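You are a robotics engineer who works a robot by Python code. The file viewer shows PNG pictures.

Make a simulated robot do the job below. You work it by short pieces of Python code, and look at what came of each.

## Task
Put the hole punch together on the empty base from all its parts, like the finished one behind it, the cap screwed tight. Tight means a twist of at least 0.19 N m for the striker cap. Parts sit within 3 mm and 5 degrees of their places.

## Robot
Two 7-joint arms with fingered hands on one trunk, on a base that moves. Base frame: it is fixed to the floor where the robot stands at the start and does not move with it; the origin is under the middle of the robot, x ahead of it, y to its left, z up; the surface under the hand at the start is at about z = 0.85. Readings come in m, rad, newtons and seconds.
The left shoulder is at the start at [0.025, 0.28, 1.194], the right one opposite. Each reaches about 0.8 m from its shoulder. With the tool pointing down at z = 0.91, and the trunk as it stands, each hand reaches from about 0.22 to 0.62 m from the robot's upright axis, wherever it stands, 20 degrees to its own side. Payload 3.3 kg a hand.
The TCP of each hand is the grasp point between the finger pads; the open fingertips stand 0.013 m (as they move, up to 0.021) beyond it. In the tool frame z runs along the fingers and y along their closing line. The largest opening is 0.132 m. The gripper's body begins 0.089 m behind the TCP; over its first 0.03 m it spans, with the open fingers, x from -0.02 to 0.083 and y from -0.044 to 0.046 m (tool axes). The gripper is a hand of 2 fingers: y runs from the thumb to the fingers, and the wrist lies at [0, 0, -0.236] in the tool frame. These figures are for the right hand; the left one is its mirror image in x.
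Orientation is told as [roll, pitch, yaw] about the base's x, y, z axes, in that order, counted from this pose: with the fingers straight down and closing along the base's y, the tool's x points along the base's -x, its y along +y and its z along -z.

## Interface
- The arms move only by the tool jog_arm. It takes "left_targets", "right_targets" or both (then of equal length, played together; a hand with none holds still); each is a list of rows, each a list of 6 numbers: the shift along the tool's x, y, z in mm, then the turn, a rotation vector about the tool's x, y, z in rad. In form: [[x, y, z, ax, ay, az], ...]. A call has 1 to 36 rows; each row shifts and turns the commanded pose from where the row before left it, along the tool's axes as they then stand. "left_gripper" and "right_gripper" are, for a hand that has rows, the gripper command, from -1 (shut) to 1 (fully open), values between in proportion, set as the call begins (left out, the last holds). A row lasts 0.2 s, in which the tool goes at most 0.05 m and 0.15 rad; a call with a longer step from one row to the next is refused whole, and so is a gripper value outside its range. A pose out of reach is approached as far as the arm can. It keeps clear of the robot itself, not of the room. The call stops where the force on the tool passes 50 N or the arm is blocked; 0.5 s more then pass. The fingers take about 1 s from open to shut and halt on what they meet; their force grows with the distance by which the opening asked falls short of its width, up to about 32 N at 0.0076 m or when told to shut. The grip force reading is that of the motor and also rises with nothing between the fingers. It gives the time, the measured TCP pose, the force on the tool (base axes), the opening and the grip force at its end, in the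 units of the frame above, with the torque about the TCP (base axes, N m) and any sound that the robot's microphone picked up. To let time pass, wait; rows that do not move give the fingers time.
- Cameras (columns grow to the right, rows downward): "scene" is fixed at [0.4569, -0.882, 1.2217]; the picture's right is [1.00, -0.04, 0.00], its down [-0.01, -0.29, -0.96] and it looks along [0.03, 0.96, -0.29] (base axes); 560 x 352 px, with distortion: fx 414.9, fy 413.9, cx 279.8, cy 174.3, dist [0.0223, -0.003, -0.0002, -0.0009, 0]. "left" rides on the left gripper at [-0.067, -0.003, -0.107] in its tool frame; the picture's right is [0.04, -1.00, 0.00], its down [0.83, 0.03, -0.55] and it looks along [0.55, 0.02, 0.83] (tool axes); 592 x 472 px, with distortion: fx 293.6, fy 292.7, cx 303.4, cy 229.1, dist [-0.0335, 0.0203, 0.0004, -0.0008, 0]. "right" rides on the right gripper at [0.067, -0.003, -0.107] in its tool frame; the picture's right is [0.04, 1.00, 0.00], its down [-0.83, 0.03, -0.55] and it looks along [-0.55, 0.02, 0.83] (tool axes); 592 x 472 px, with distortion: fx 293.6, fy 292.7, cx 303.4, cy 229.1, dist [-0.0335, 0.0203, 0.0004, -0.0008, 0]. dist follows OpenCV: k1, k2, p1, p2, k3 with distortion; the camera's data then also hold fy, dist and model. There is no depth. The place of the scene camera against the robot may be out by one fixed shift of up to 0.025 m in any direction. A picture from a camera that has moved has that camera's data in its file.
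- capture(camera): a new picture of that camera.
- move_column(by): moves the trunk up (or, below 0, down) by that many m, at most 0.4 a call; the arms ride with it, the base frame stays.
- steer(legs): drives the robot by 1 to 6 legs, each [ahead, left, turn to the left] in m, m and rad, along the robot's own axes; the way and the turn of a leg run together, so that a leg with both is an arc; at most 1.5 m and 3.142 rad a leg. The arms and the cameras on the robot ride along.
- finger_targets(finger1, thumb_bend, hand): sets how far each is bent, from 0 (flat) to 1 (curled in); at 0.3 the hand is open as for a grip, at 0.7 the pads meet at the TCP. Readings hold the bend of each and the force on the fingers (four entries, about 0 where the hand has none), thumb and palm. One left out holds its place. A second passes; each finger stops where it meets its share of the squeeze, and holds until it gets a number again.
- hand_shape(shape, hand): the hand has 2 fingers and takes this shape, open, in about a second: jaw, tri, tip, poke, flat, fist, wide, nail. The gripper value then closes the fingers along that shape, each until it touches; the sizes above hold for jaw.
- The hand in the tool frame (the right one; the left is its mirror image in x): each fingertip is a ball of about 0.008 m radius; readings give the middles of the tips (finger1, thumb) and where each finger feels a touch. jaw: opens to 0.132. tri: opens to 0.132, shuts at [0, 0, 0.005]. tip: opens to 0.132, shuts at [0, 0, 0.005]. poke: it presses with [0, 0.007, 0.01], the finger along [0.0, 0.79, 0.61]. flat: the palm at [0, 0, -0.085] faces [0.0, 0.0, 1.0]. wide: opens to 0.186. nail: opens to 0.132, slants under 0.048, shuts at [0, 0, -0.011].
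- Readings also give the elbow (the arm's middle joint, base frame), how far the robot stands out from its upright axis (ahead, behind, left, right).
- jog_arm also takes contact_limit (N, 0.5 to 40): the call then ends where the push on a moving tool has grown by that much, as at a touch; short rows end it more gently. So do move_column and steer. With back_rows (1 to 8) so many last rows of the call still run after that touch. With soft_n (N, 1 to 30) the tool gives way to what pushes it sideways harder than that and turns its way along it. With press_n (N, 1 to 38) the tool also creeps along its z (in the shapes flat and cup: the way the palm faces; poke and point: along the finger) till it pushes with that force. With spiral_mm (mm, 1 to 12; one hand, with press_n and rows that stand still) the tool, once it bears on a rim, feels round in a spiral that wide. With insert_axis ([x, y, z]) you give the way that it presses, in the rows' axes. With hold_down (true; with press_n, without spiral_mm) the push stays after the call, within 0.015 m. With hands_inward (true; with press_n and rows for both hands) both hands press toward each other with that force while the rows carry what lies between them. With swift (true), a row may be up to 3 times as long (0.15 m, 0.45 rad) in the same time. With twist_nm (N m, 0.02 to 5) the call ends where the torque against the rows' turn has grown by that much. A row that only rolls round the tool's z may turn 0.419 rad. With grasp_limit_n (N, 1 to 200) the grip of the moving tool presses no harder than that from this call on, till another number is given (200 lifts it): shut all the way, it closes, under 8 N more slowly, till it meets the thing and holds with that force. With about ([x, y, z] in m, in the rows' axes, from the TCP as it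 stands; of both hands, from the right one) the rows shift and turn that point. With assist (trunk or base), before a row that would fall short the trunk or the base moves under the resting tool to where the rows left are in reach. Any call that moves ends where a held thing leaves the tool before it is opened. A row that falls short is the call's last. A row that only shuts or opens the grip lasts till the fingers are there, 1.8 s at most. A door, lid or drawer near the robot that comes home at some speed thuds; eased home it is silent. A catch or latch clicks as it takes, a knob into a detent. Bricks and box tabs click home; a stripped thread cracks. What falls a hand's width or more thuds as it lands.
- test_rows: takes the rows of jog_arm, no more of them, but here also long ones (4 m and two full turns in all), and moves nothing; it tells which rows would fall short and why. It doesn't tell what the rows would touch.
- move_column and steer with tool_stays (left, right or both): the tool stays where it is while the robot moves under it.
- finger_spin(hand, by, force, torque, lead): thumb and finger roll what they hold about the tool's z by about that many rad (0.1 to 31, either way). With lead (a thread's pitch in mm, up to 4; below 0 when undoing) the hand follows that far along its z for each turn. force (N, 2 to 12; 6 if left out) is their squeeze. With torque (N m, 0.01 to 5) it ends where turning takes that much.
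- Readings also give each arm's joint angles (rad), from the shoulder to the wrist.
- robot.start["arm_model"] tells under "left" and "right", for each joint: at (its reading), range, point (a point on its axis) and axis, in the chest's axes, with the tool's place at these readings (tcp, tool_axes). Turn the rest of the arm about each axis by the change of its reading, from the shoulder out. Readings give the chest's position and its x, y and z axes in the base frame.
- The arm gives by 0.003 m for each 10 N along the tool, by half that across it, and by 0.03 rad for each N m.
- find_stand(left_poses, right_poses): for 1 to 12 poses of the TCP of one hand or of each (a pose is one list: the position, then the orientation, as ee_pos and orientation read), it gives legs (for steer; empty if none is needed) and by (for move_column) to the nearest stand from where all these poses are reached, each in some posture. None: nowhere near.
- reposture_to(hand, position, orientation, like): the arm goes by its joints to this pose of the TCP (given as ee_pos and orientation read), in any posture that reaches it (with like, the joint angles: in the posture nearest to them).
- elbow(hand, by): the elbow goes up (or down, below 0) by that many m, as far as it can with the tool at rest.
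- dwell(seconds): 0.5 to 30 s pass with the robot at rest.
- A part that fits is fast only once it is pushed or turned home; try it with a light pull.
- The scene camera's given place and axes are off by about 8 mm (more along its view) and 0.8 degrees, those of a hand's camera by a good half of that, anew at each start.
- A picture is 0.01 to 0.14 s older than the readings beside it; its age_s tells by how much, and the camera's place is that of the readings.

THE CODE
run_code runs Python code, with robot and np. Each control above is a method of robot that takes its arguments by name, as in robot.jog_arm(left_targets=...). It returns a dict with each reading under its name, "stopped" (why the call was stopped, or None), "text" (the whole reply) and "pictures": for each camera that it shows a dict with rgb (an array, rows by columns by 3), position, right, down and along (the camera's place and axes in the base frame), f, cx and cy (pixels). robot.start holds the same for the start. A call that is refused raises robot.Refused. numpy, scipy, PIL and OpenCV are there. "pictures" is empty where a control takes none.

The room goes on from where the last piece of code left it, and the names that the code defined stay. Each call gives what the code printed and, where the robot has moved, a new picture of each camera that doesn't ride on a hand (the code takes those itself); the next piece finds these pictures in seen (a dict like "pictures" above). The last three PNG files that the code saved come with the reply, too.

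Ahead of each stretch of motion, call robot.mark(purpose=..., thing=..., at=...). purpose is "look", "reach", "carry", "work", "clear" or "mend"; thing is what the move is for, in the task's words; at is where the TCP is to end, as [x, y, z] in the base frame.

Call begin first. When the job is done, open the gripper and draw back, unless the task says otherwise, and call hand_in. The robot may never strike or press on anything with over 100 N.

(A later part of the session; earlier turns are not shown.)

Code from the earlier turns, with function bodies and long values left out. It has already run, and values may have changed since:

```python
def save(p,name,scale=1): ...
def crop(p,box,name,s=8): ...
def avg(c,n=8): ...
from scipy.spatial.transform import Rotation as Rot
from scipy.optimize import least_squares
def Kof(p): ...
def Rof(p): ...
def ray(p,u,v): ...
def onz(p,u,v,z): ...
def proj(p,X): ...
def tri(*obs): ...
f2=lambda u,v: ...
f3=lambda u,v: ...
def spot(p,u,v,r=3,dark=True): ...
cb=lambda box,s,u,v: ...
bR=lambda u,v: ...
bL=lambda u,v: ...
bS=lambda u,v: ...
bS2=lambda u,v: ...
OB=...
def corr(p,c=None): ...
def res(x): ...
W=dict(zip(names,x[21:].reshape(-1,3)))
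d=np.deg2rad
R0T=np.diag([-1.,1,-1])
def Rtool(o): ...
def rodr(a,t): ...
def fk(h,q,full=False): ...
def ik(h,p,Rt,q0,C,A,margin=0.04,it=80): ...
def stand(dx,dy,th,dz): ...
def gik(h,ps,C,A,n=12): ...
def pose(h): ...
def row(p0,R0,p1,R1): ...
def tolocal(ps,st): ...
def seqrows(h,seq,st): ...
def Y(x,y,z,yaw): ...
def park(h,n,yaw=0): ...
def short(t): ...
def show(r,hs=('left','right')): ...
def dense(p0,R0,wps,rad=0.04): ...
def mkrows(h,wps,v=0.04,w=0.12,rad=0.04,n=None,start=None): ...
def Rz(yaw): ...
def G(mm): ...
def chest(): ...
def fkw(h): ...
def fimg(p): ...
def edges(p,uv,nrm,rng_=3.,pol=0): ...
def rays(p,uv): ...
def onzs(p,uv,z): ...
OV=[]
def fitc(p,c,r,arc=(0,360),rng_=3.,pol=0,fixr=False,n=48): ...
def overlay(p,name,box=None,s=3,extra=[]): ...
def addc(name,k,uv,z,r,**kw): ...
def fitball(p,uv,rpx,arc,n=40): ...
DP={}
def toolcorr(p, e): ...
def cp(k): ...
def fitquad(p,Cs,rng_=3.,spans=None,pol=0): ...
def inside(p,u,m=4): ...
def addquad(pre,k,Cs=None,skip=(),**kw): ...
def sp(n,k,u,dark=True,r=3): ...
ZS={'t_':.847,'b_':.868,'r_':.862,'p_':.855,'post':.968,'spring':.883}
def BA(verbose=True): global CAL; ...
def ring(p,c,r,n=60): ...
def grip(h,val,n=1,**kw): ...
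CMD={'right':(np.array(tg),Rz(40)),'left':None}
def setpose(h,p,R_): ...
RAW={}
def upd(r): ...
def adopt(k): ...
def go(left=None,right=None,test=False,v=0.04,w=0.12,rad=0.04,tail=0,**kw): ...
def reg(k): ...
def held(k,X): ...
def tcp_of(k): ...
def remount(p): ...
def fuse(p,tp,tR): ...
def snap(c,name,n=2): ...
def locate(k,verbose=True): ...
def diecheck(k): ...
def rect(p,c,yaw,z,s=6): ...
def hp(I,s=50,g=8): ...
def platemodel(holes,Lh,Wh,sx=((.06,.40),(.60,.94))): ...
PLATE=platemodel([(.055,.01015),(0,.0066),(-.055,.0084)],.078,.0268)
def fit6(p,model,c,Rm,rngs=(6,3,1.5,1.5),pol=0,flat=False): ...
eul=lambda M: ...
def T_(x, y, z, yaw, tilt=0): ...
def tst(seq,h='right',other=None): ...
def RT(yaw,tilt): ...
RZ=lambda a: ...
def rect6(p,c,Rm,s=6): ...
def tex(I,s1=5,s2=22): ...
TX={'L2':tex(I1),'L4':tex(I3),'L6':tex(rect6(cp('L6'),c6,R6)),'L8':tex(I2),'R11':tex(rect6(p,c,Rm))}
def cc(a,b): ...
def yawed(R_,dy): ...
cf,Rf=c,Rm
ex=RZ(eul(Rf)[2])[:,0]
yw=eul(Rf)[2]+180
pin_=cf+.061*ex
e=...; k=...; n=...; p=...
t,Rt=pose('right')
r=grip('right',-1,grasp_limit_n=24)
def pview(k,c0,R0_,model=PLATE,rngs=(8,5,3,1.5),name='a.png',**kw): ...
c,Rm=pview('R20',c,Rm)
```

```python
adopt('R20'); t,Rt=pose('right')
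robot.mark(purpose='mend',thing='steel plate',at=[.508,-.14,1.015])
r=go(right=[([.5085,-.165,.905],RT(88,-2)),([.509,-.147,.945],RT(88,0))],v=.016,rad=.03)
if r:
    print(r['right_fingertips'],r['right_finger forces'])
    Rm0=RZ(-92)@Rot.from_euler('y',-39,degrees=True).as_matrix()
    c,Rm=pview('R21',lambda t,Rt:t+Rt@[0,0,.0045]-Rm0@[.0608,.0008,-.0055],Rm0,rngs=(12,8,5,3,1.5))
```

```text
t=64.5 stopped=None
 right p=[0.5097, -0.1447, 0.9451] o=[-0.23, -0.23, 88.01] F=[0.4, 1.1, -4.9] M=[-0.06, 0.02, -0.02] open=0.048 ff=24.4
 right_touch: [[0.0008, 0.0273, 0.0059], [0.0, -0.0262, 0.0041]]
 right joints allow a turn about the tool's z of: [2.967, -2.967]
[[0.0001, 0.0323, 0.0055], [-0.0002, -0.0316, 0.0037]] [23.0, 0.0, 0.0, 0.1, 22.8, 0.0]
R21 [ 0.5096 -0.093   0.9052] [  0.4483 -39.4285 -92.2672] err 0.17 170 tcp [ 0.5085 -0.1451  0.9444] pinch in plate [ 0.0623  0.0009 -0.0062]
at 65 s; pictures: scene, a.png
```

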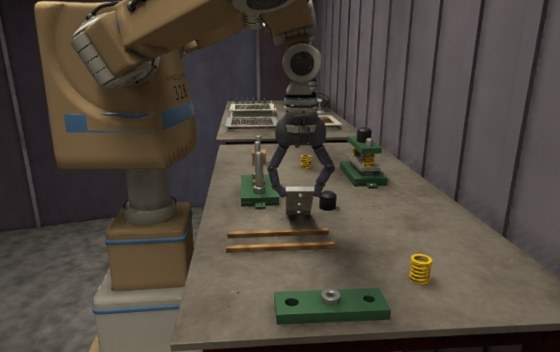

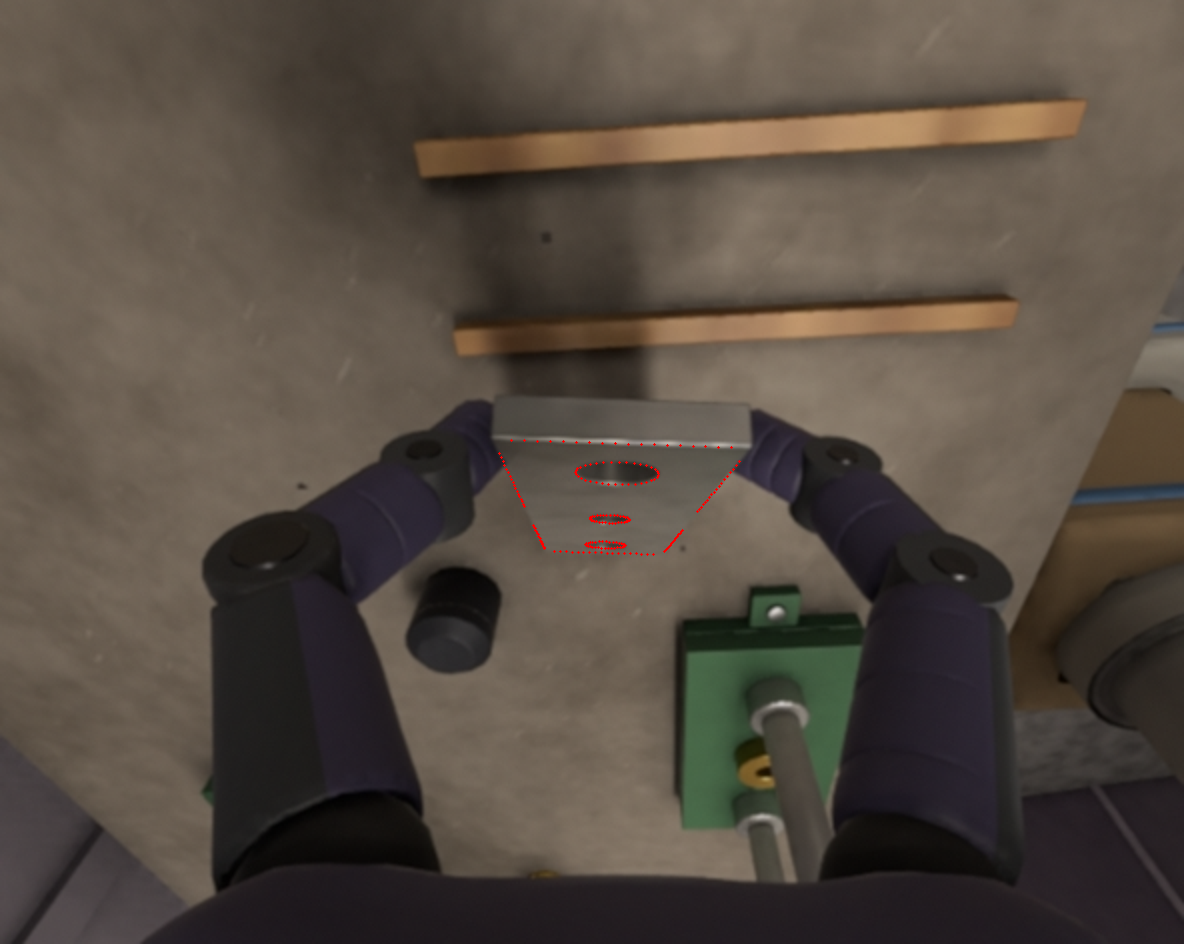

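```python
adopt('R21')
robot.mark(purpose='mend',thing='steel plate',at=[.505,-.27,1.002])
r=go(right=[([.509,-.128,.985],88),([.508,-.135,1.016],89),([.505,-.27,1.016],93.4),([.505,-.27,1.003],93.4)],v=.02,rad=[.02,.012,.01])
if r:
    print(r['right_fingertips'],r['right_finger forces'])
    save(snap('right','R22'),'a.png',2); crop(snap('scene','S4'),(250,120,380,290),'b.png',6)
```

```text
t=67.6 stopped=None
 right p=[0.5057, -0.2708, 1.0036] o=[0.34, -0.23, 93.05] F=[-0.3, 0.1, -5.9] M=[-0.01, 0.01, -0.02] open=0.0479 ff=23.8
 right_touch: [[-0.0004, 0.0264, 0.0048], [-0.0006, -0.0271, 0.0039]]
 right joints allow a turn about the tool's z of: [3.491, -2.443]
[[0.0001, 0.0323, 0.0055], [-0.0002, -0.0316, 0.0037]] [22.7, 0.0, 0.1, 0.0, 22.4, 0.1]
at 68 s; pictures: scene, a.png, b.png
```

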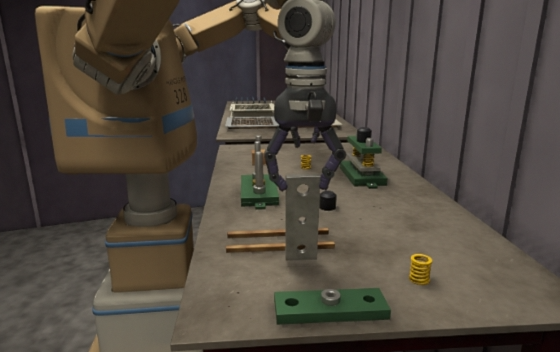

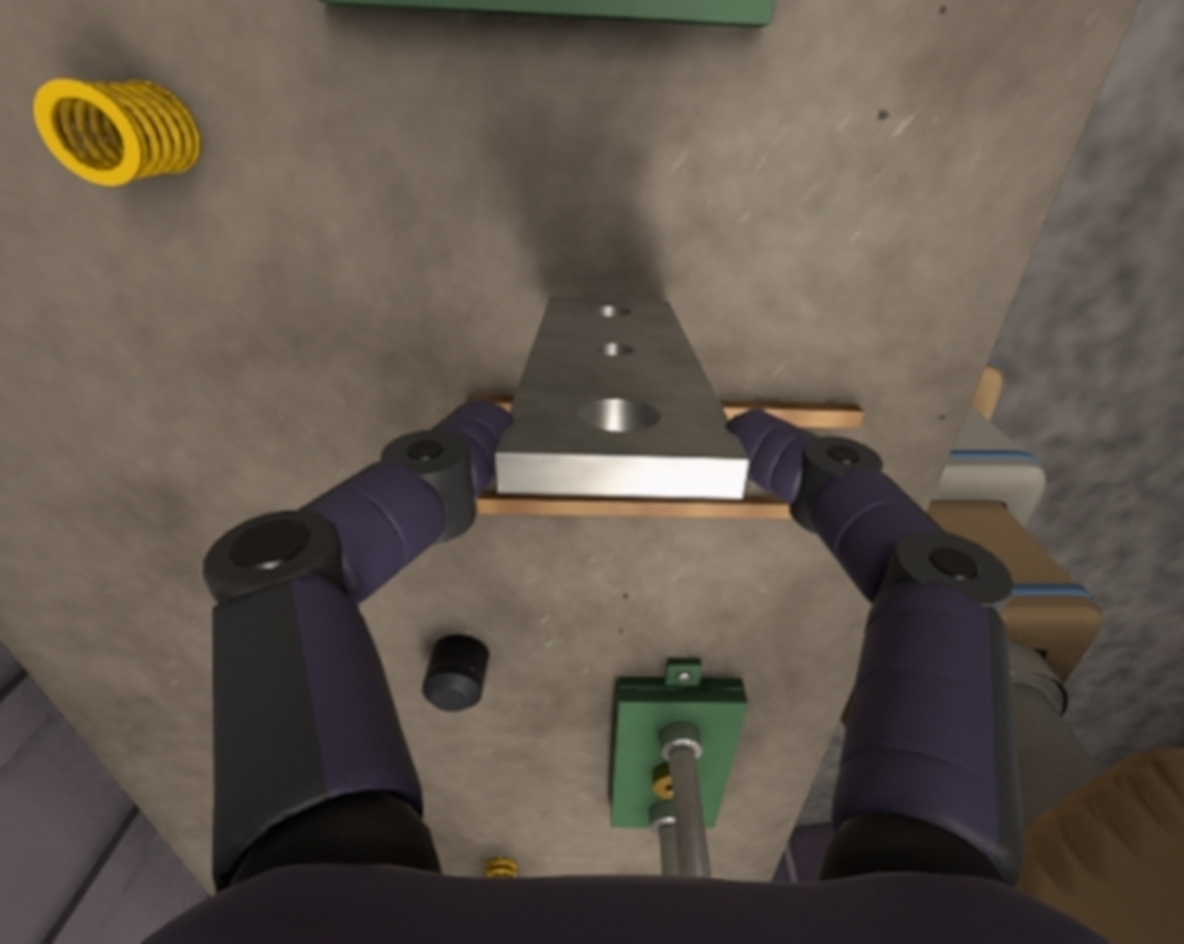

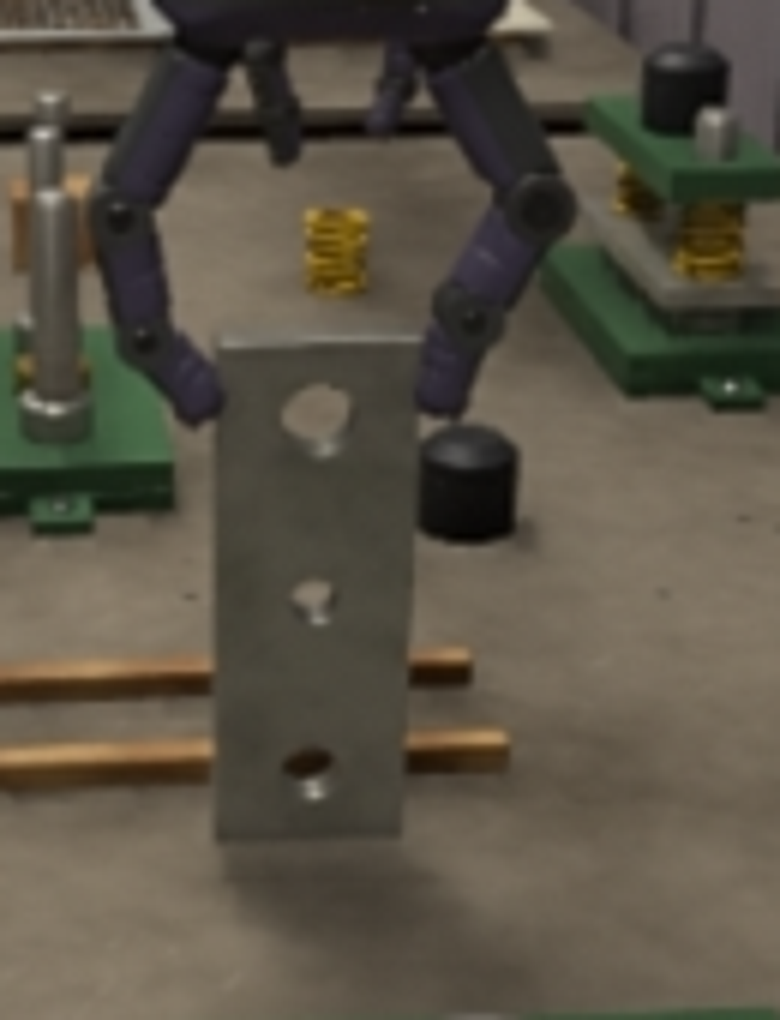

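```python
k='R22'; DP[k]=np.zeros(6); p=cp(k); t,Rt=tcp_of(k)
Ry=lambda a:Rot.from_euler('y',a,degrees=True).as_matrix()
obs=[([.078,.0268,0],(747,458)),([.078,-.0268,0],(497,452)),([-.078,.0268,0],(667,302)),([-.078,-.0268,0],(549,298)),([.078,.0268,-.0092],(743,497)),([.078,-.0268,-.0092],(499,492)),([.055,0,0],(619,415)),([0,0,0],(614,349)),([-.055,0,0],(610,311))]
sob=[([.078,.0268,0],(218,350)),([.078,-.0268,0],(420,343)),([-.078,.0268,0],(217,843)),([-.078,-.0268,0],(402,836))]
R0_=RZ(93.4)@Ry(-93); c0=t+[0,-.003,-.067]; Sp=cp('S4')
def f(x):
    Rm=Rot.from_rotvec(x[3:]).as_matrix()@R0_
    return np.concatenate([proj(p,c0+x[:3]+Rm@m)[0]-f2(*u) for m,u in obs]+[.3*(proj(Sp,c0+x[:3]+Rm@m)[0]-cb((250,120),6,*u)) for m,u in sob])
s=least_squares(f,np.zeros(6),x_scale=1e-3); c=c0+s.x[:3]; Rm=Rot.from_rotvec(s.x[3:]).as_matrix()@R0_
print(np.abs(s.fun).max(),c,Rm[:,0],'lean',np.rad2deg(np.arcsin(Rm[1,0])),'pinch in plate',Rm.T@(t+Rt@[0,0,.0045]-c),t)
for m in ([-.078,.0268,0],[-.078,-.0268,0],[-.078,0,-.0092]): print(c+Rm@m)
```

```text
0.6508349289767921 [ 0.504  -0.2673  0.9349] [-0.0049 -0.1064  0.9943] lean -6.108413834515539 pinch in plate [ 0.0641 -0.0013 -0.0028] [ 0.5049 -0.2713  1.0034]
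[ 0.4776 -0.2604  0.8571]
[ 0.5311 -0.2575  0.8576]
[ 0.5039 -0.2498  0.8583]
at 68 s; pictures: none, as the robot has not moved
```

```python
adopt('R22'); t,Rt=pose('right'); u_=RZ(93.4)[:,0]; piv=np.array([.5039,-.2498,.8494])
def arc(ph,sh):
    a=.1421-sh; ph=d(ph); return piv+u_*(a*np.sin(ph)-.0064*np.cos(ph))+np.array([0,0,a*np.cos(ph)+.0064*np.sin(ph)+.0045])
print(arc(-6.1,0),t)
wps=[(arc(-6.1,.0002),93.4)]+[(arc(ph,np.interp(ph,[0,25,45],[.0016,.0016,.0004])),93.4) for ph in range(0,79,6)]
end=piv+u_*.141; end[2]=.8700; wps.append((end,93.4))
robot.mark(purpose='mend',thing='steel plate',at=list(end))
r=go(right=wps,v=.013,rad=.002)
if r:
    print(r['right_fingertips'],r['right_finger forces'])
    Rm0=RZ(93.4)
    c,Rm=pview('R23',lambda t,Rt:t+Rt@[0,0,.0045]-Rm0@[.064,-.001,-.0028],Rm0,rngs=(12,8,5,3,1.5))
```

```text
[ 0.5052 -0.2712  0.9945] [ 0.5049 -0.2713  1.0034]
t=72.1 stopped=None
 right p=[0.4959, -0.1094, 0.8697] o=[-0.11, 0.11, 93.56] F=[0.2, -3.4, 2.7] M=[-0.09, 0.02, -0.01] open=0.0479 ff=23.7
 right_touch: [[-0.0001, 0.0283, 0.0052], [-0.0002, -0.0259, 0.0049]]
 right joints allow a turn about the tool's z of: [2.967, -2.967]
[[0.0001, 0.0323, 0.0055], [-0.0002, -0.0316, 0.0037]] [23.6, 0.0, 0.1, 0.0, 23.1, 0.0]
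R23 [ 0.4981 -0.171   0.8679] [-0.1401  0.1807 93.3474] err 0.18 126 tcp [ 0.4957 -0.1085  0.8696] pinch in plate [ 0.0625 -0.0013 -0.0026]
at 72 s; pictures: scene, a.png
```

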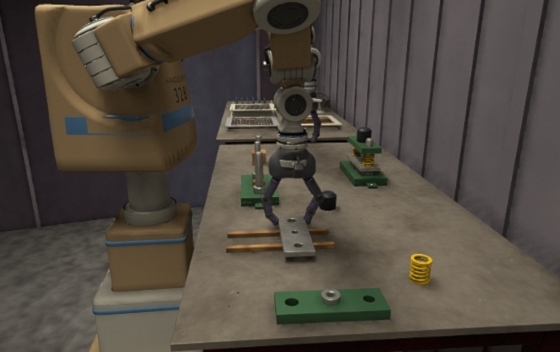

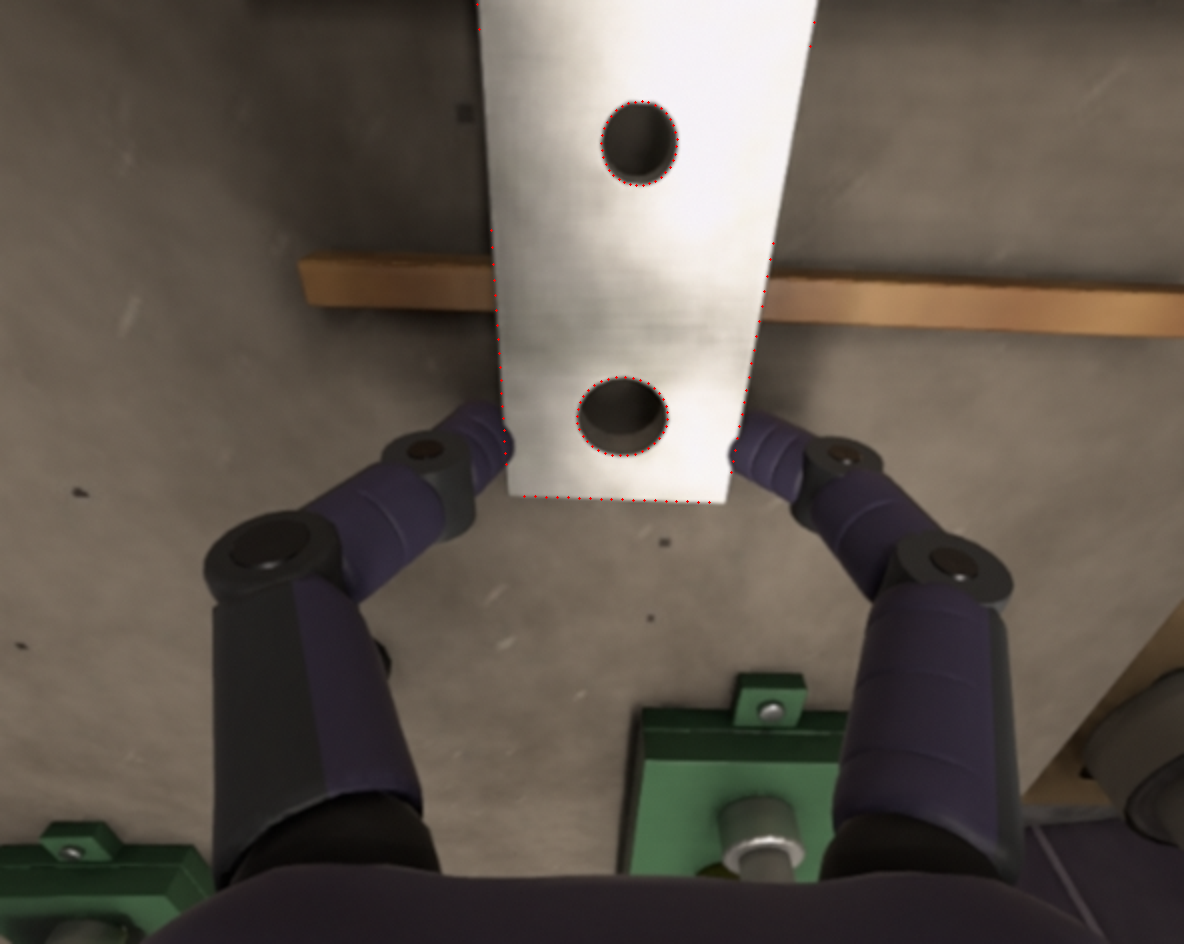

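```python
adopt('R23'); t,Rt=pose('right'); yw=eul(Rm)[2]; com=c-.0006*Rm[:,0]; tg=np.array([com[0],com[1],.8675])
robot.mark(purpose='reach',thing='steel plate',at=list(tg))
r=grip('right',G(66))
r=go(right=[(t+[0,0,.014],yw),(tg+[0,0,.016],yw),(tg,yw)],v=.022,rad=.008)
c,Rm=pview('R24',c,Rm); T24=tex(rect6(cp('R24'),c,Rm)); print('flipped face',cc(T24,TX['R11']),'original face',cc(T24,TX['L4']),cc(T24,TX['L6']))
```

```text
t=74.0 stopped=None
 right p=[0.4962, -0.1095, 0.8699] o=[-0.06, -0.17, 93.51] F=[-1.0, 0.4, 0.9] M=[0.02, 0.04, 0.0] open=0.0656 ff=0.0
 left_mean force: [0.04, -0.13, 0.02]
 right_mean force: [-0.38, -0.5, -0.08]
 right joints allow a turn about the tool's z of: [2.967, -2.967]
 tips [[-0.0004, 0.0407, 0.0039], [0.0001, -0.0415, 0.0032]] [0.0, 0.1, 0.1, 0.0, 0.0, 0.0]
t=75.4 stopped=None
 right p=[0.4988, -0.1715, 0.8677] o=[0.0, -0.17, 93.51] F=[-0.4, -0.6, -0.4] M=[-0.05, -0.01, 0.01] open=0.0657 ff=0.1
 right joints allow a turn about the tool's z of: [3.142, -2.793]
R24 [ 0.4983 -0.1707  0.868 ] [-0.2302  0.083  93.1352] err 0.16 209 tcp [ 0.4983 -0.172   0.8667] pinch in plate [-0.0012  0.0001 -0.0058]
flipped face -0.21 original face 0.38 0.32
at 75 s; pictures: scene, a.png
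```

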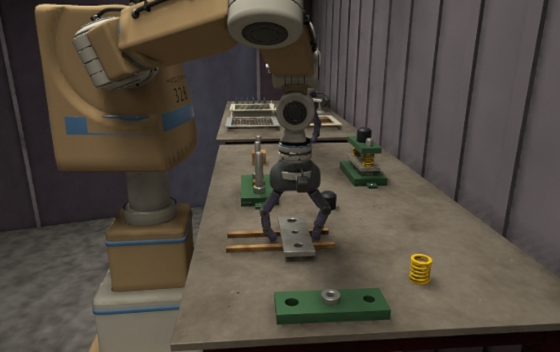

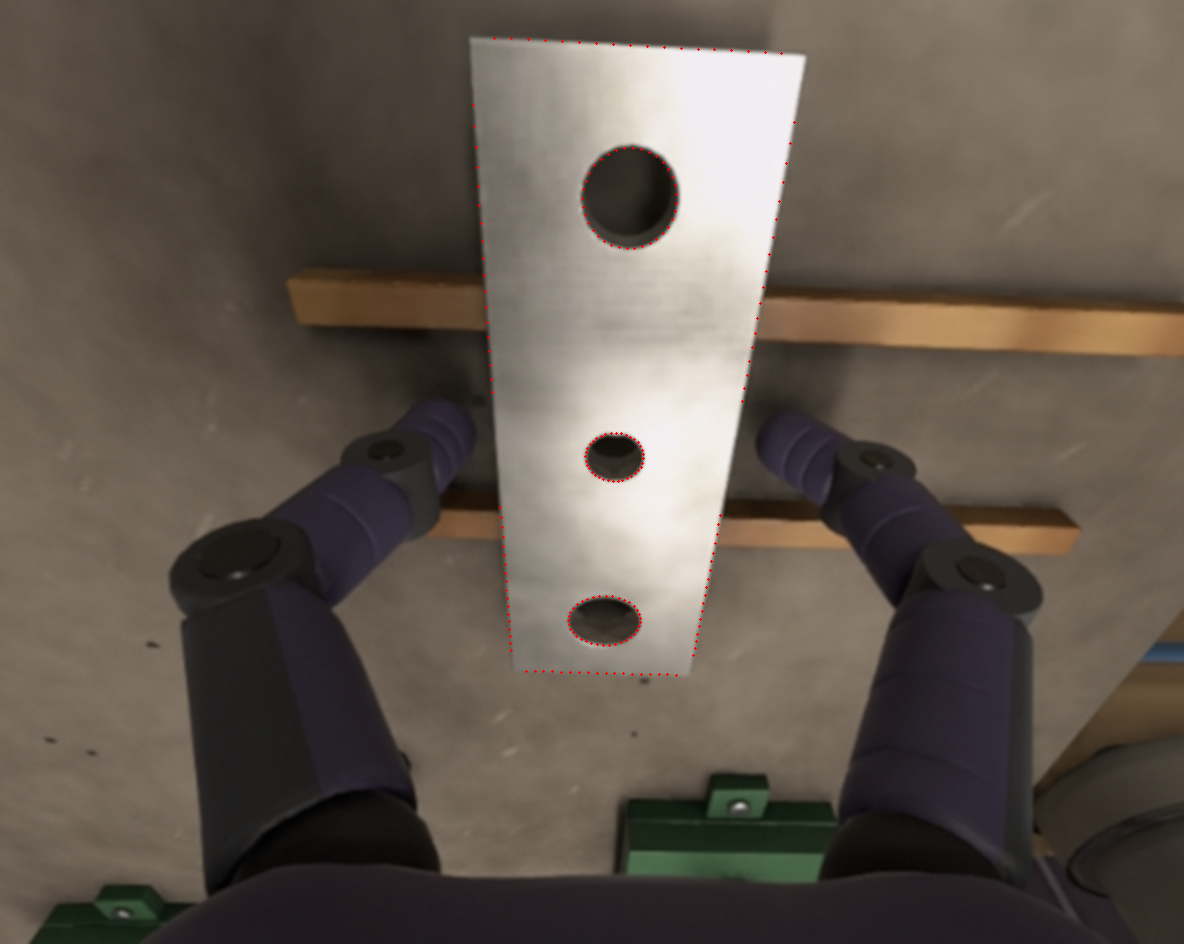

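```python
adopt('R24'); t,Rt=pose('right')
r=grip('right',-1,grasp_limit_n=28)
mid=(W['postA']+W['postB'])/2
robot.mark(purpose='carry',thing='steel plate',at=[mid[0],mid[1],.89])
wps=[([t[0],t[1],.885],95),([.498,-.16,.93],165),([.485,-.07,1.008],235),([mid[0]+.01,mid[1]-.02,1.008],272),([mid[0],mid[1],1.0],273.6),([mid[0],mid[1],.988],273.6)]
r=go(right=wps,v=.026,w=.135,rad=[.01,.03,.03,.012,.005])
if r:
    print(r['right_fingertips'],r['right_finger forces'],r['right_joint angles'])
    Rm0=RZ(-86.6)
    c,Rm=pview('R25',lambda t,Rt:t+Rt@[0,0,.0045]-Rm0@[-.0012,0,-.005],Rm0)
    crop(snap('scene','S5'),(220,90,310,215),'b.png',8)
```

```text
t=76.8 stopped=None
 right p=[0.4982, -0.1717, 0.8658] o=[-0.06, -0.17, 93.51] F=[1.1, 0.3, 0.0] M=[0.01, 0.0, -0.03] open=0.0483 ff=27.8
 left_mean force: [0.25, -0.09, -0.13]
 right_mean force: [0.36, 0.21, 0.06]
 right_touch: [[-0.0007, 0.0266, 0.0057], [0.0004, -0.027, 0.0036]]
 right joints allow a turn about the tool's z of: [3.142, -2.793]
 tips [[-0.0008, 0.0304, 0.0053], [0.0003, -0.0325, 0.004]] [24.8, 0.1, 0.0, 0.1, 26.1, 0.0]
t=83.1 stopped=None
 right p=[0.422, 0.1057, 0.989] o=[-0.06, -0.17, -86.75] F=[0.6, -0.2, -5.5] M=[-0.03, -0.05, 0.02] open=0.0479 ff=28.1
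 right_touch: [[-0.0004, 0.0267, 0.0052], [-0.0004, -0.0276, 0.0048]]
 right joints allow a turn about the tool's z of: [5.76, -0.524]
[[-0.0008, 0.0304, 0.0053], [0.0003, -0.0325, 0.004]] [25.9, 0.1, 0.0, 0.0, 25.8, 0.1] [2.262, -0.183, -1.833, 1.836, -1.011, 0.525, -2.595]
R25 [0.422  0.1034 0.9898] [ -0.8085   1.4907 -87.0667] err 0.23 205 tcp [0.4213 0.1048 0.9879] pinch in plate [-0.0013 -0.0005 -0.0064]
at 83 s; pictures: scene, a.png, b.png
```

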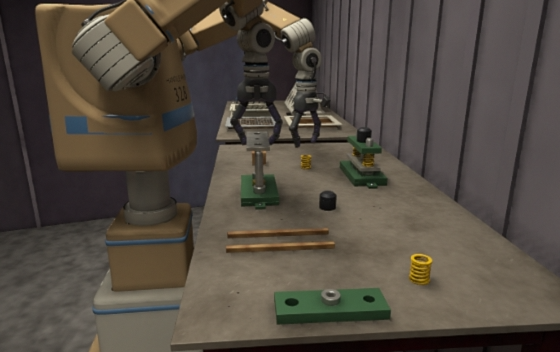

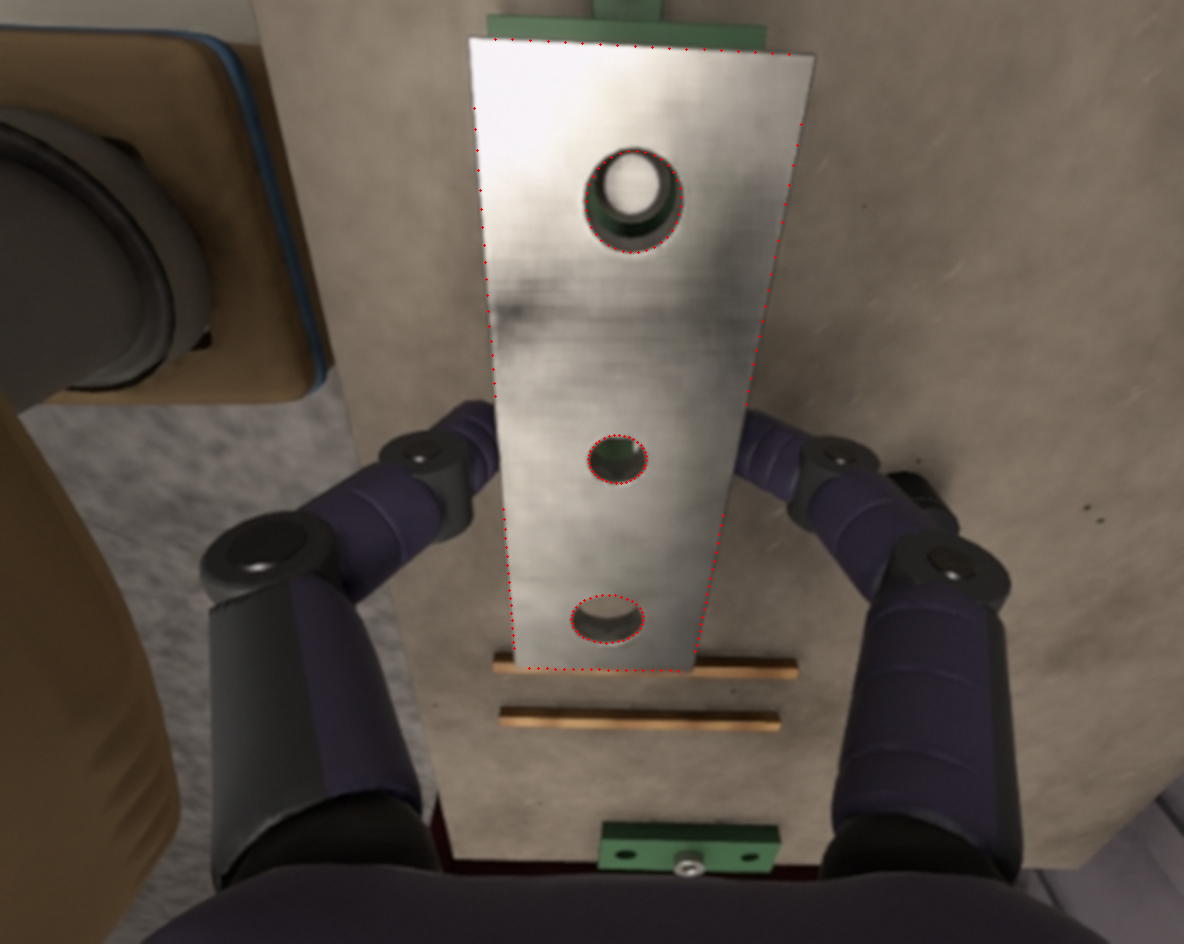

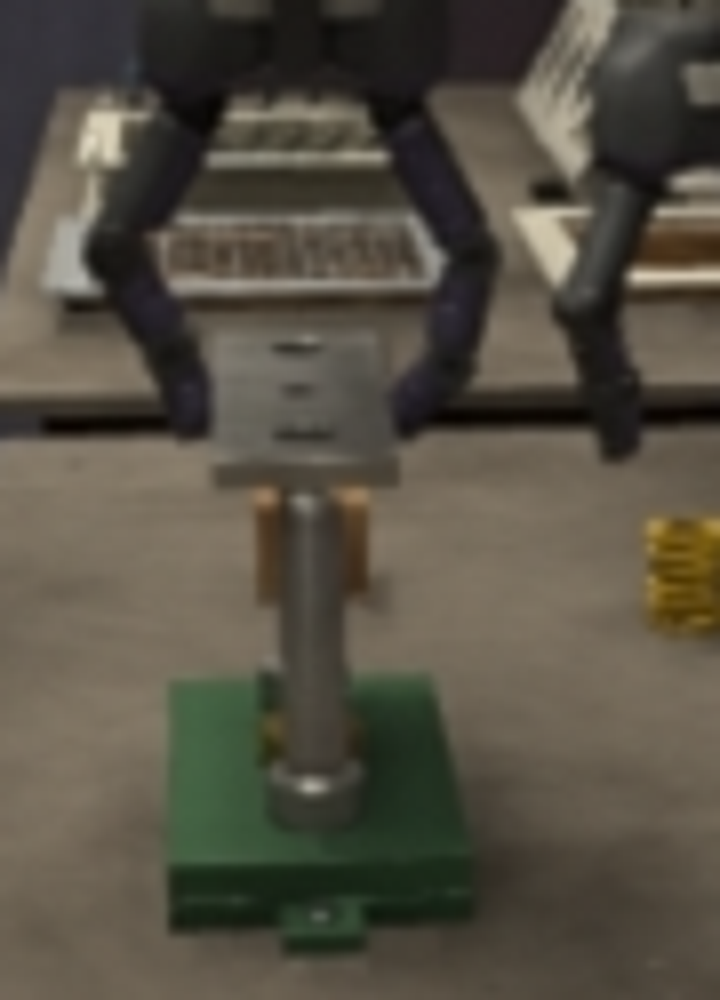

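```python
k='R25'; p=cp(k)
addc('postB',k,f2(632,184),ZS['post'],.0057,pol=-1)
OB['b_c4'][k]=f2(488,15.5); OB['b_c3'][k]=f2(766.5,26.5)
Cs=fitquad(p,[W['b_c%d'%i] for i in (1,2,3,4)],rng_=4,spans=[[(.4,.5)],[(.4,.5)],[(.04,.34),(.66,.96)],[(.4,.5)]])
addc('r_big',k,f2(626,854),ZS['r_'],.0096,pol=1); addc('r_small',k,f2(750,857),ZS['r_'],.0077,pol=1)
sp('t_sp10','R17',(106,600),r=4); sp('t_sp11','R17',(149,614),r=4); sp('t_sp10',k,(1101,520),r=3); sp('t_sp11',k,(1087,507),r=3)
sp('t_sp7',k,(918,461),r=3)
OB['t_sp10'].pop(k);OB['t_sp11'].pop(k);OB['t_sp7'].pop(k);OB.pop('t_sp10');OB.pop('t_sp11')
OV.clear(); locate(k); p=cp(k); t,Rt=tcp_of(k)
c,Rm,e,n=fit6(p,PLATE,c,Rm,rngs=(3,1.5,1.5)); print(c,eul(Rm),e)
hs={}
for nm,x_,r_ in (('big',.055,.0101),('mid',0,.0066),('small',-.055,.0085)):
    h,rr,e,_=fitc(p,c+x_*Rm[:,0],r_,pol=1); hs[nm]=h; print(nm,h,rr*2,e)
pb,rr,e,_=fitc(p,W['postB'],.0057,pol=-1); print('postB',pb,rr*2,W['postB'],W['postA'])
print('small-postB',hs['small']-pb,'big-postA',hs['big']-(pb+W['postA']-W['postB']),'spacing',np.linalg.norm(hs['big']-hs['small']))
overlay(p,'a.png',(220,0,420,150),7)
```

```text
postB R25 [0.4194 0.1586 0.9707] dia 11.1 err 0.05
r_big R25 [ 0.482  -0.3895  0.8653] dia 17.0 err 0.08
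r_small R25 [ 0.5915 -0.3847  0.8653] dia 14.7 err 0.12
R25 tcp [0.42   0.1058 0.9891] [ -0.0368  -0.0036 -86.6473] dp [-0.0013  0.001   0.0011  0.0012  0.0002  0.0021] {'b_c3': [0.1, 0.2], 'b_c4': [-1.5, -0.5], 'postB': [-0.1, 0.1], 'r_big': [0.2, -0.0], 'r_small': [0.3, -0.0]}
[0.4207 0.1042 0.9907] [ -0.4338   1.554  -86.9391] 0.18798925237986613
big [0.4236 0.0493 0.9892] 0.01971194140885797 0.29270831227246497
mid [0.4207 0.1041 0.9907] 0.013008370745323076 0.26840802176146167
small [0.4177 0.1595 0.9922] 0.017353637929294615 0.09048656110666624
postB [0.4181 0.1595 0.9707] 0.01124401423255976 [0.4181 0.1594 0.9707] [0.425  0.0498 0.9708]
small-postB [-0.0004 -0.      0.0215] big-postA [-0.0014 -0.0005  0.0185] spacing 0.1102982145591289
at 83 s; pictures: a.png
```

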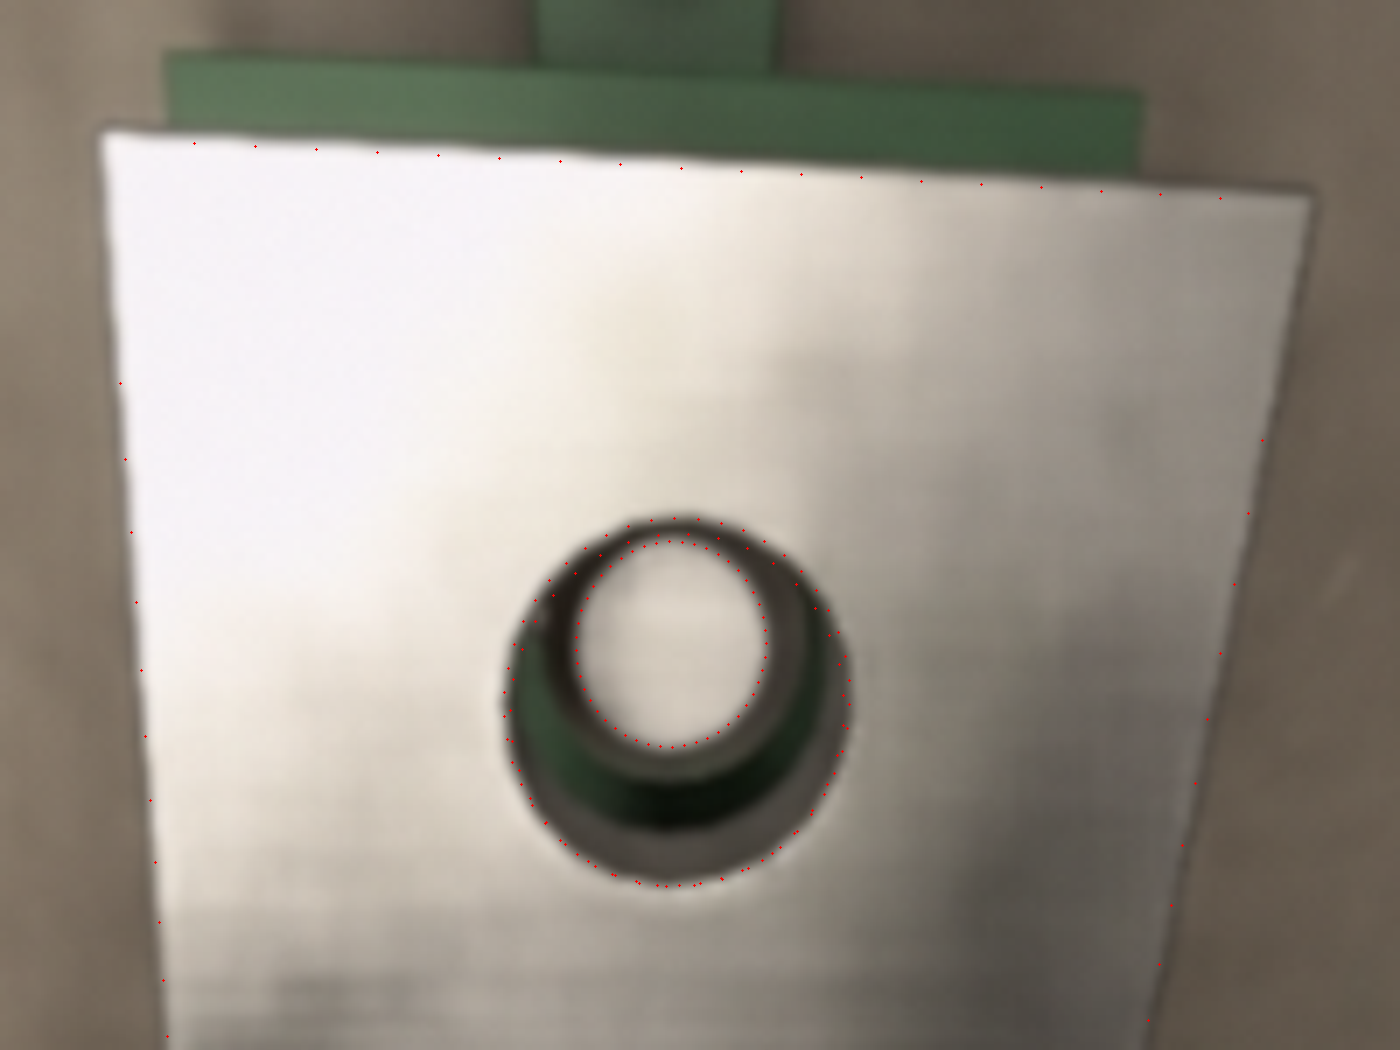

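```python
adopt('R25'); t,Rt=pose('right')
dR=RZ(-86.41)@Rm.T; dR=Rot.from_rotvec(Rot.from_matrix(dR).as_rotvec()).as_matrix(); Rn=dR@Rt
tn=np.array([mid[0],mid[1],c[2]])+dR@(t-c)+[0,0.0001,0]; print(tn-t,eul(Rn@R0T))
r=go(right=[(tn+[0,0,-.005],Rn),([tn[0],tn[1],.8905],Rn)],v=.007,rad=.002,contact_limit=8)
if r:
    print(r['right_fingertips'],r['right_finger forces'])
    Rm0=RZ(-86.4)
    c,Rm=pview('R26',lambda t,Rt:t+Rt@[0,0,.0045]-Rm0@[-.0012,0,-.006],Rm0)
    crop(snap('scene','S5'),(220,90,310,215),'b.png',8)
```

```text
[ 0.0008  0.0005 -0.    ] [  0.3892  -1.5598 -86.1299]
t=85.7 stopped=stopped in row 7 (right hand): the force on the tool changed by as much as was asked; the commanded pose now lies on the row's line, as far along as the tool got
 right p=[0.4224, 0.1049, 0.9587] o=[0.46, -1.49, -86.0] F=[-0.3, -2.4, -6.0] M=[-0.03, 0.01, -0.02] open=0.0479 ff=28.3
 right_touch: [[-0.0004, 0.027, 0.0045], [-0.0004, -0.027, 0.0044]]
 right joints allow a turn about the tool's z of: [5.76, 0.0]
 stopped in row 7 (right hand): the force on the tool changed by as much as was asked; the commanded pose now lies on the row's line, as far along as the tool got
[[-0.0008, 0.0304, 0.0053], [0.0003, -0.0325, 0.004]] [26.0, 0.0, 0.1, 0.0, 26.4, 0.0]
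R26 [0.4231 0.1032 0.9601] [  0.2739  -1.0656 -86.3716] err 0.18 190 tcp [0.4225 0.1046 0.9581] pinch in plate [-0.0015 -0.0004 -0.0065]
at 86 s; pictures: scene, a.png, b.png
```

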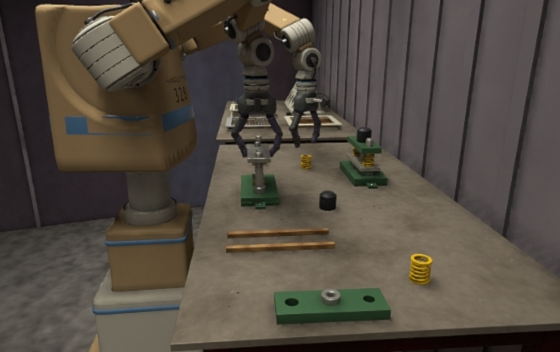

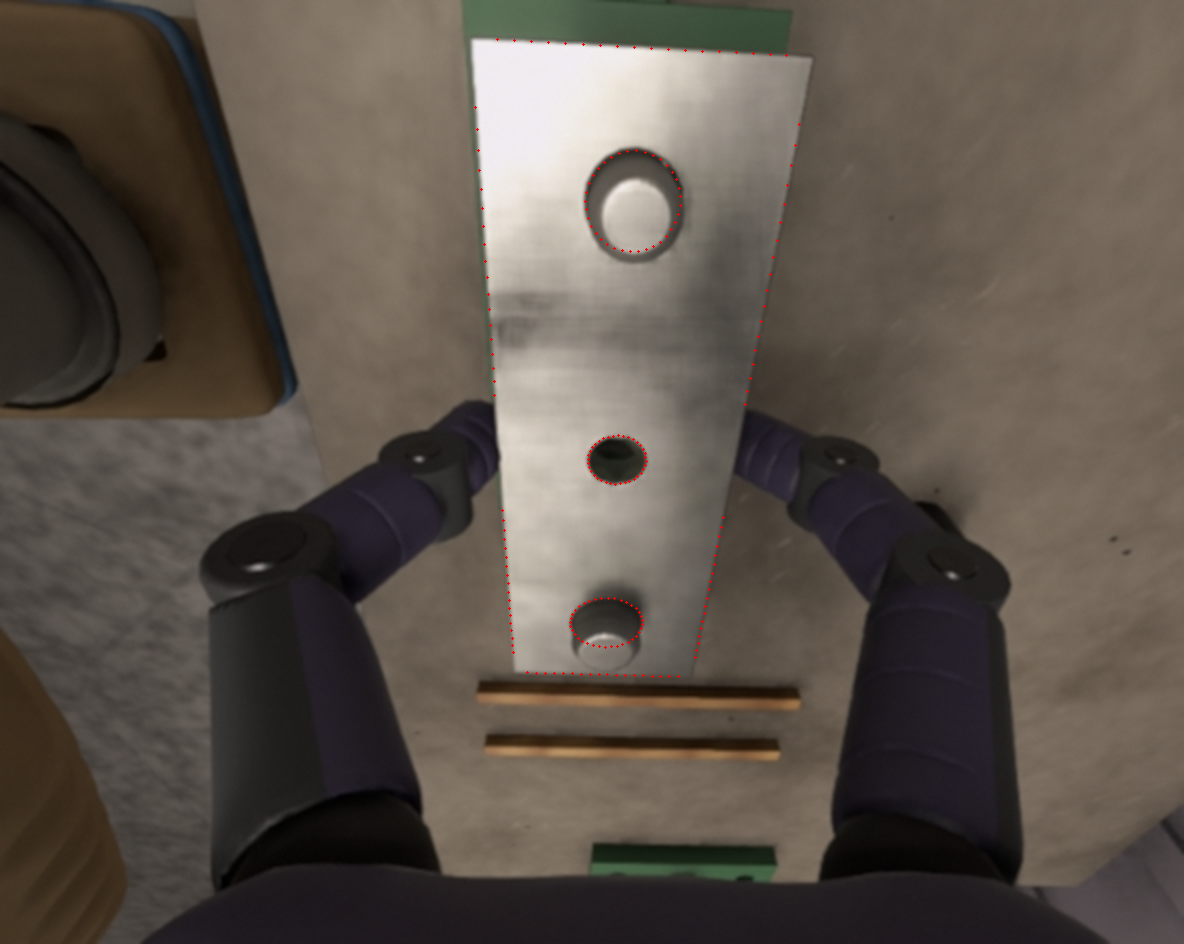

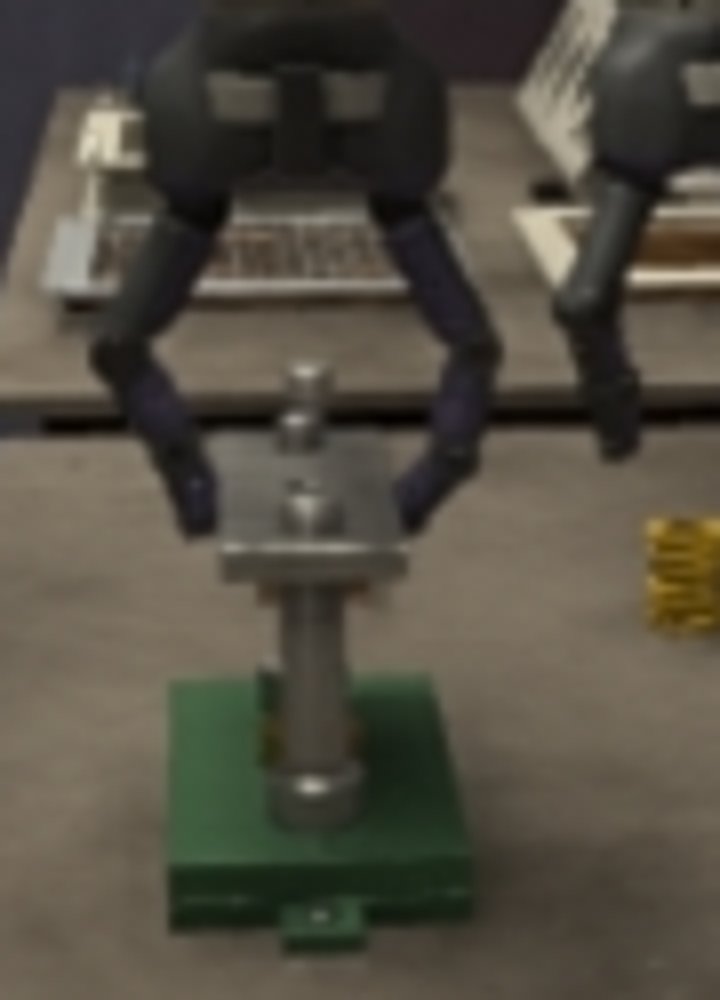

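```python
k='R26'; p=cp(k)
addc('postB',k,f2(636,215),ZS['post'],.0057,pol=-1); addc('postA',k,f2(605,651),ZS['post'],.0073,pol=-1,arc=(10,170))
OB['b_c3'][k]=f2(792,12); addc('r_big',k,None,0,.0096,pol=1); OB['r_big'].pop(k)
OV.clear(); locate(k); p=cp(k); t,Rt=tcp_of(k)
c,Rm,e,n=fit6(p,platemodel([(0,.0066)],.0783,.0268),c,Rm,rngs=(3,1.5,1.5)); print(c,eul(Rm),e,'mid',mid)
pb,rr,e,_=fitc(p,W['postB'],.0057,pol=-1); print(pb,W['postB'],'small hole',c-.055*Rm[:,0],'big hole',c+.055*Rm[:,0],W['postA'])
print(RAW['right_joint angles'])
overlay(p,'a.png',(220,0,420,350),4)
```

```text
postB R26 [0.4195 0.1579 0.9707] dia 11.1 err 0.13
postA R26 [0.4261 0.049  0.9707] dia 13.5 err 0.11
r_big R26 [ 0.483  -0.3907  0.8653] dia 18.0 err 0.10
R26 tcp [0.4211 0.1062 0.9587] [  0.4322  -1.4598 -85.9317] dp [-0.0014  0.0016  0.0006  0.      0.0002  0.001 ] {'b_c3': [-0.1, -0.1], 'postA': [0.2, 0.1], 'postB': [-0.1, -0.0]}
[0.4217 0.1045 0.9605] [  0.1009  -0.8911 -86.3373] 0.09649636408847516 mid [0.4215 0.1046 0.9707]
[0.4181 0.1594 0.9707] [0.4181 0.1594 0.9707] small hole [0.4182 0.1594 0.9596] big hole [0.4252 0.0496 0.9613] [0.425  0.0498 0.9708]
[2.154, -0.227, -1.834, 1.806, -1.086, 0.44, -2.628]
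at 86 s; pictures: a.png
```

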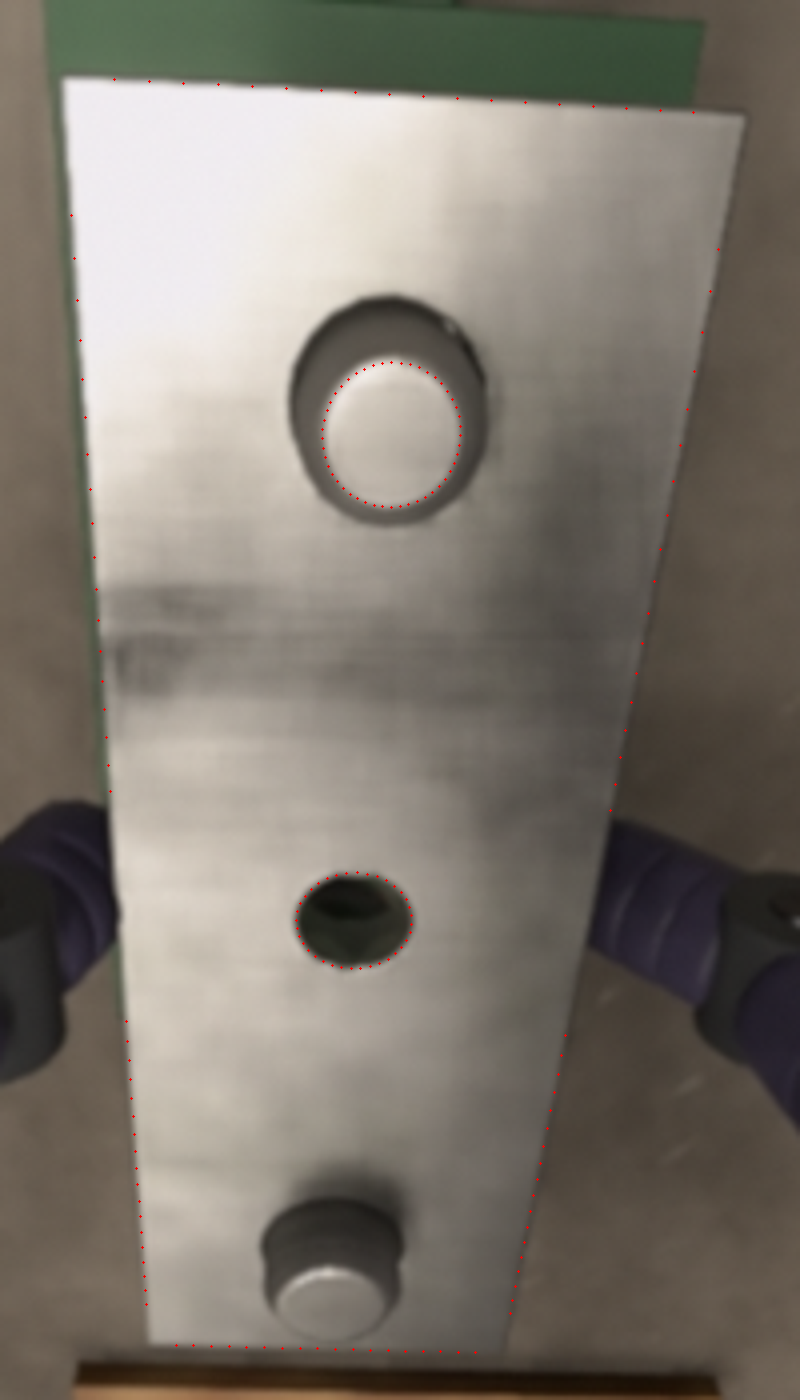

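```python
adopt('R26'); t,Rt=pose('right')
dR=RZ(-86.41)@Rm.T; Rn=dR@Rt
tn=t+[-.0001,-.0003,0]
r=go(right=[(tn+[0,0,-.006],Rn),([tn[0],tn[1],.8905],Rn)],v=.006,rad=.002,contact_limit=10,soft_n=2)
if r:
    print(r['right_fingertips'],r['right_finger forces'])
    Rm0=RZ(-86.4)
    c,Rm=pview('R27',lambda t,Rt:t+Rt@[0,0,.0045]-Rm0@[-.0012,0,-.006],Rm0,model=platemodel([(0,.0066)],.0783,.0268),rngs=(4,3,1.5))
    crop(snap('scene','S5'),(220,90,310,215),'b.png',8)
```

```text
t=89.5 stopped=stopped in row 14 (right hand): the force on the tool changed by as much as was asked; the commanded pose now lies on the row's line, as far along as the tool got
 right p=[0.4226, 0.1073, 0.8946] o=[0.29, -0.8, -85.94] F=[-0.2, -2.1, -3.2] M=[0.01, 0.03, -0.02] open=0.048 ff=27.7
 right_touch: [[0.0006, 0.0276, 0.0051], [0.0, -0.0272, 0.0043]]
 right joints allow a turn about the tool's z of: [5.76, 0.0]
 stopped in row 14 (right hand): the force on the tool changed by as much as was asked; the commanded pose now lies on the row's line, as far along as the tool got
[[-0.0008, 0.0304, 0.0053], [0.0003, -0.0325, 0.004]] [26.7, 0.0, 0.0, 0.0, 27.0, 0.0]
R27 [0.423  0.1045 0.8964] [ -0.1172  -0.0108 -86.4658] err 0.11 116 tcp [0.4224 0.1064 0.8942] pinch in plate [-0.0018 -0.0005 -0.0067]
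at 89 s; pictures: scene, a.png, b.png
```

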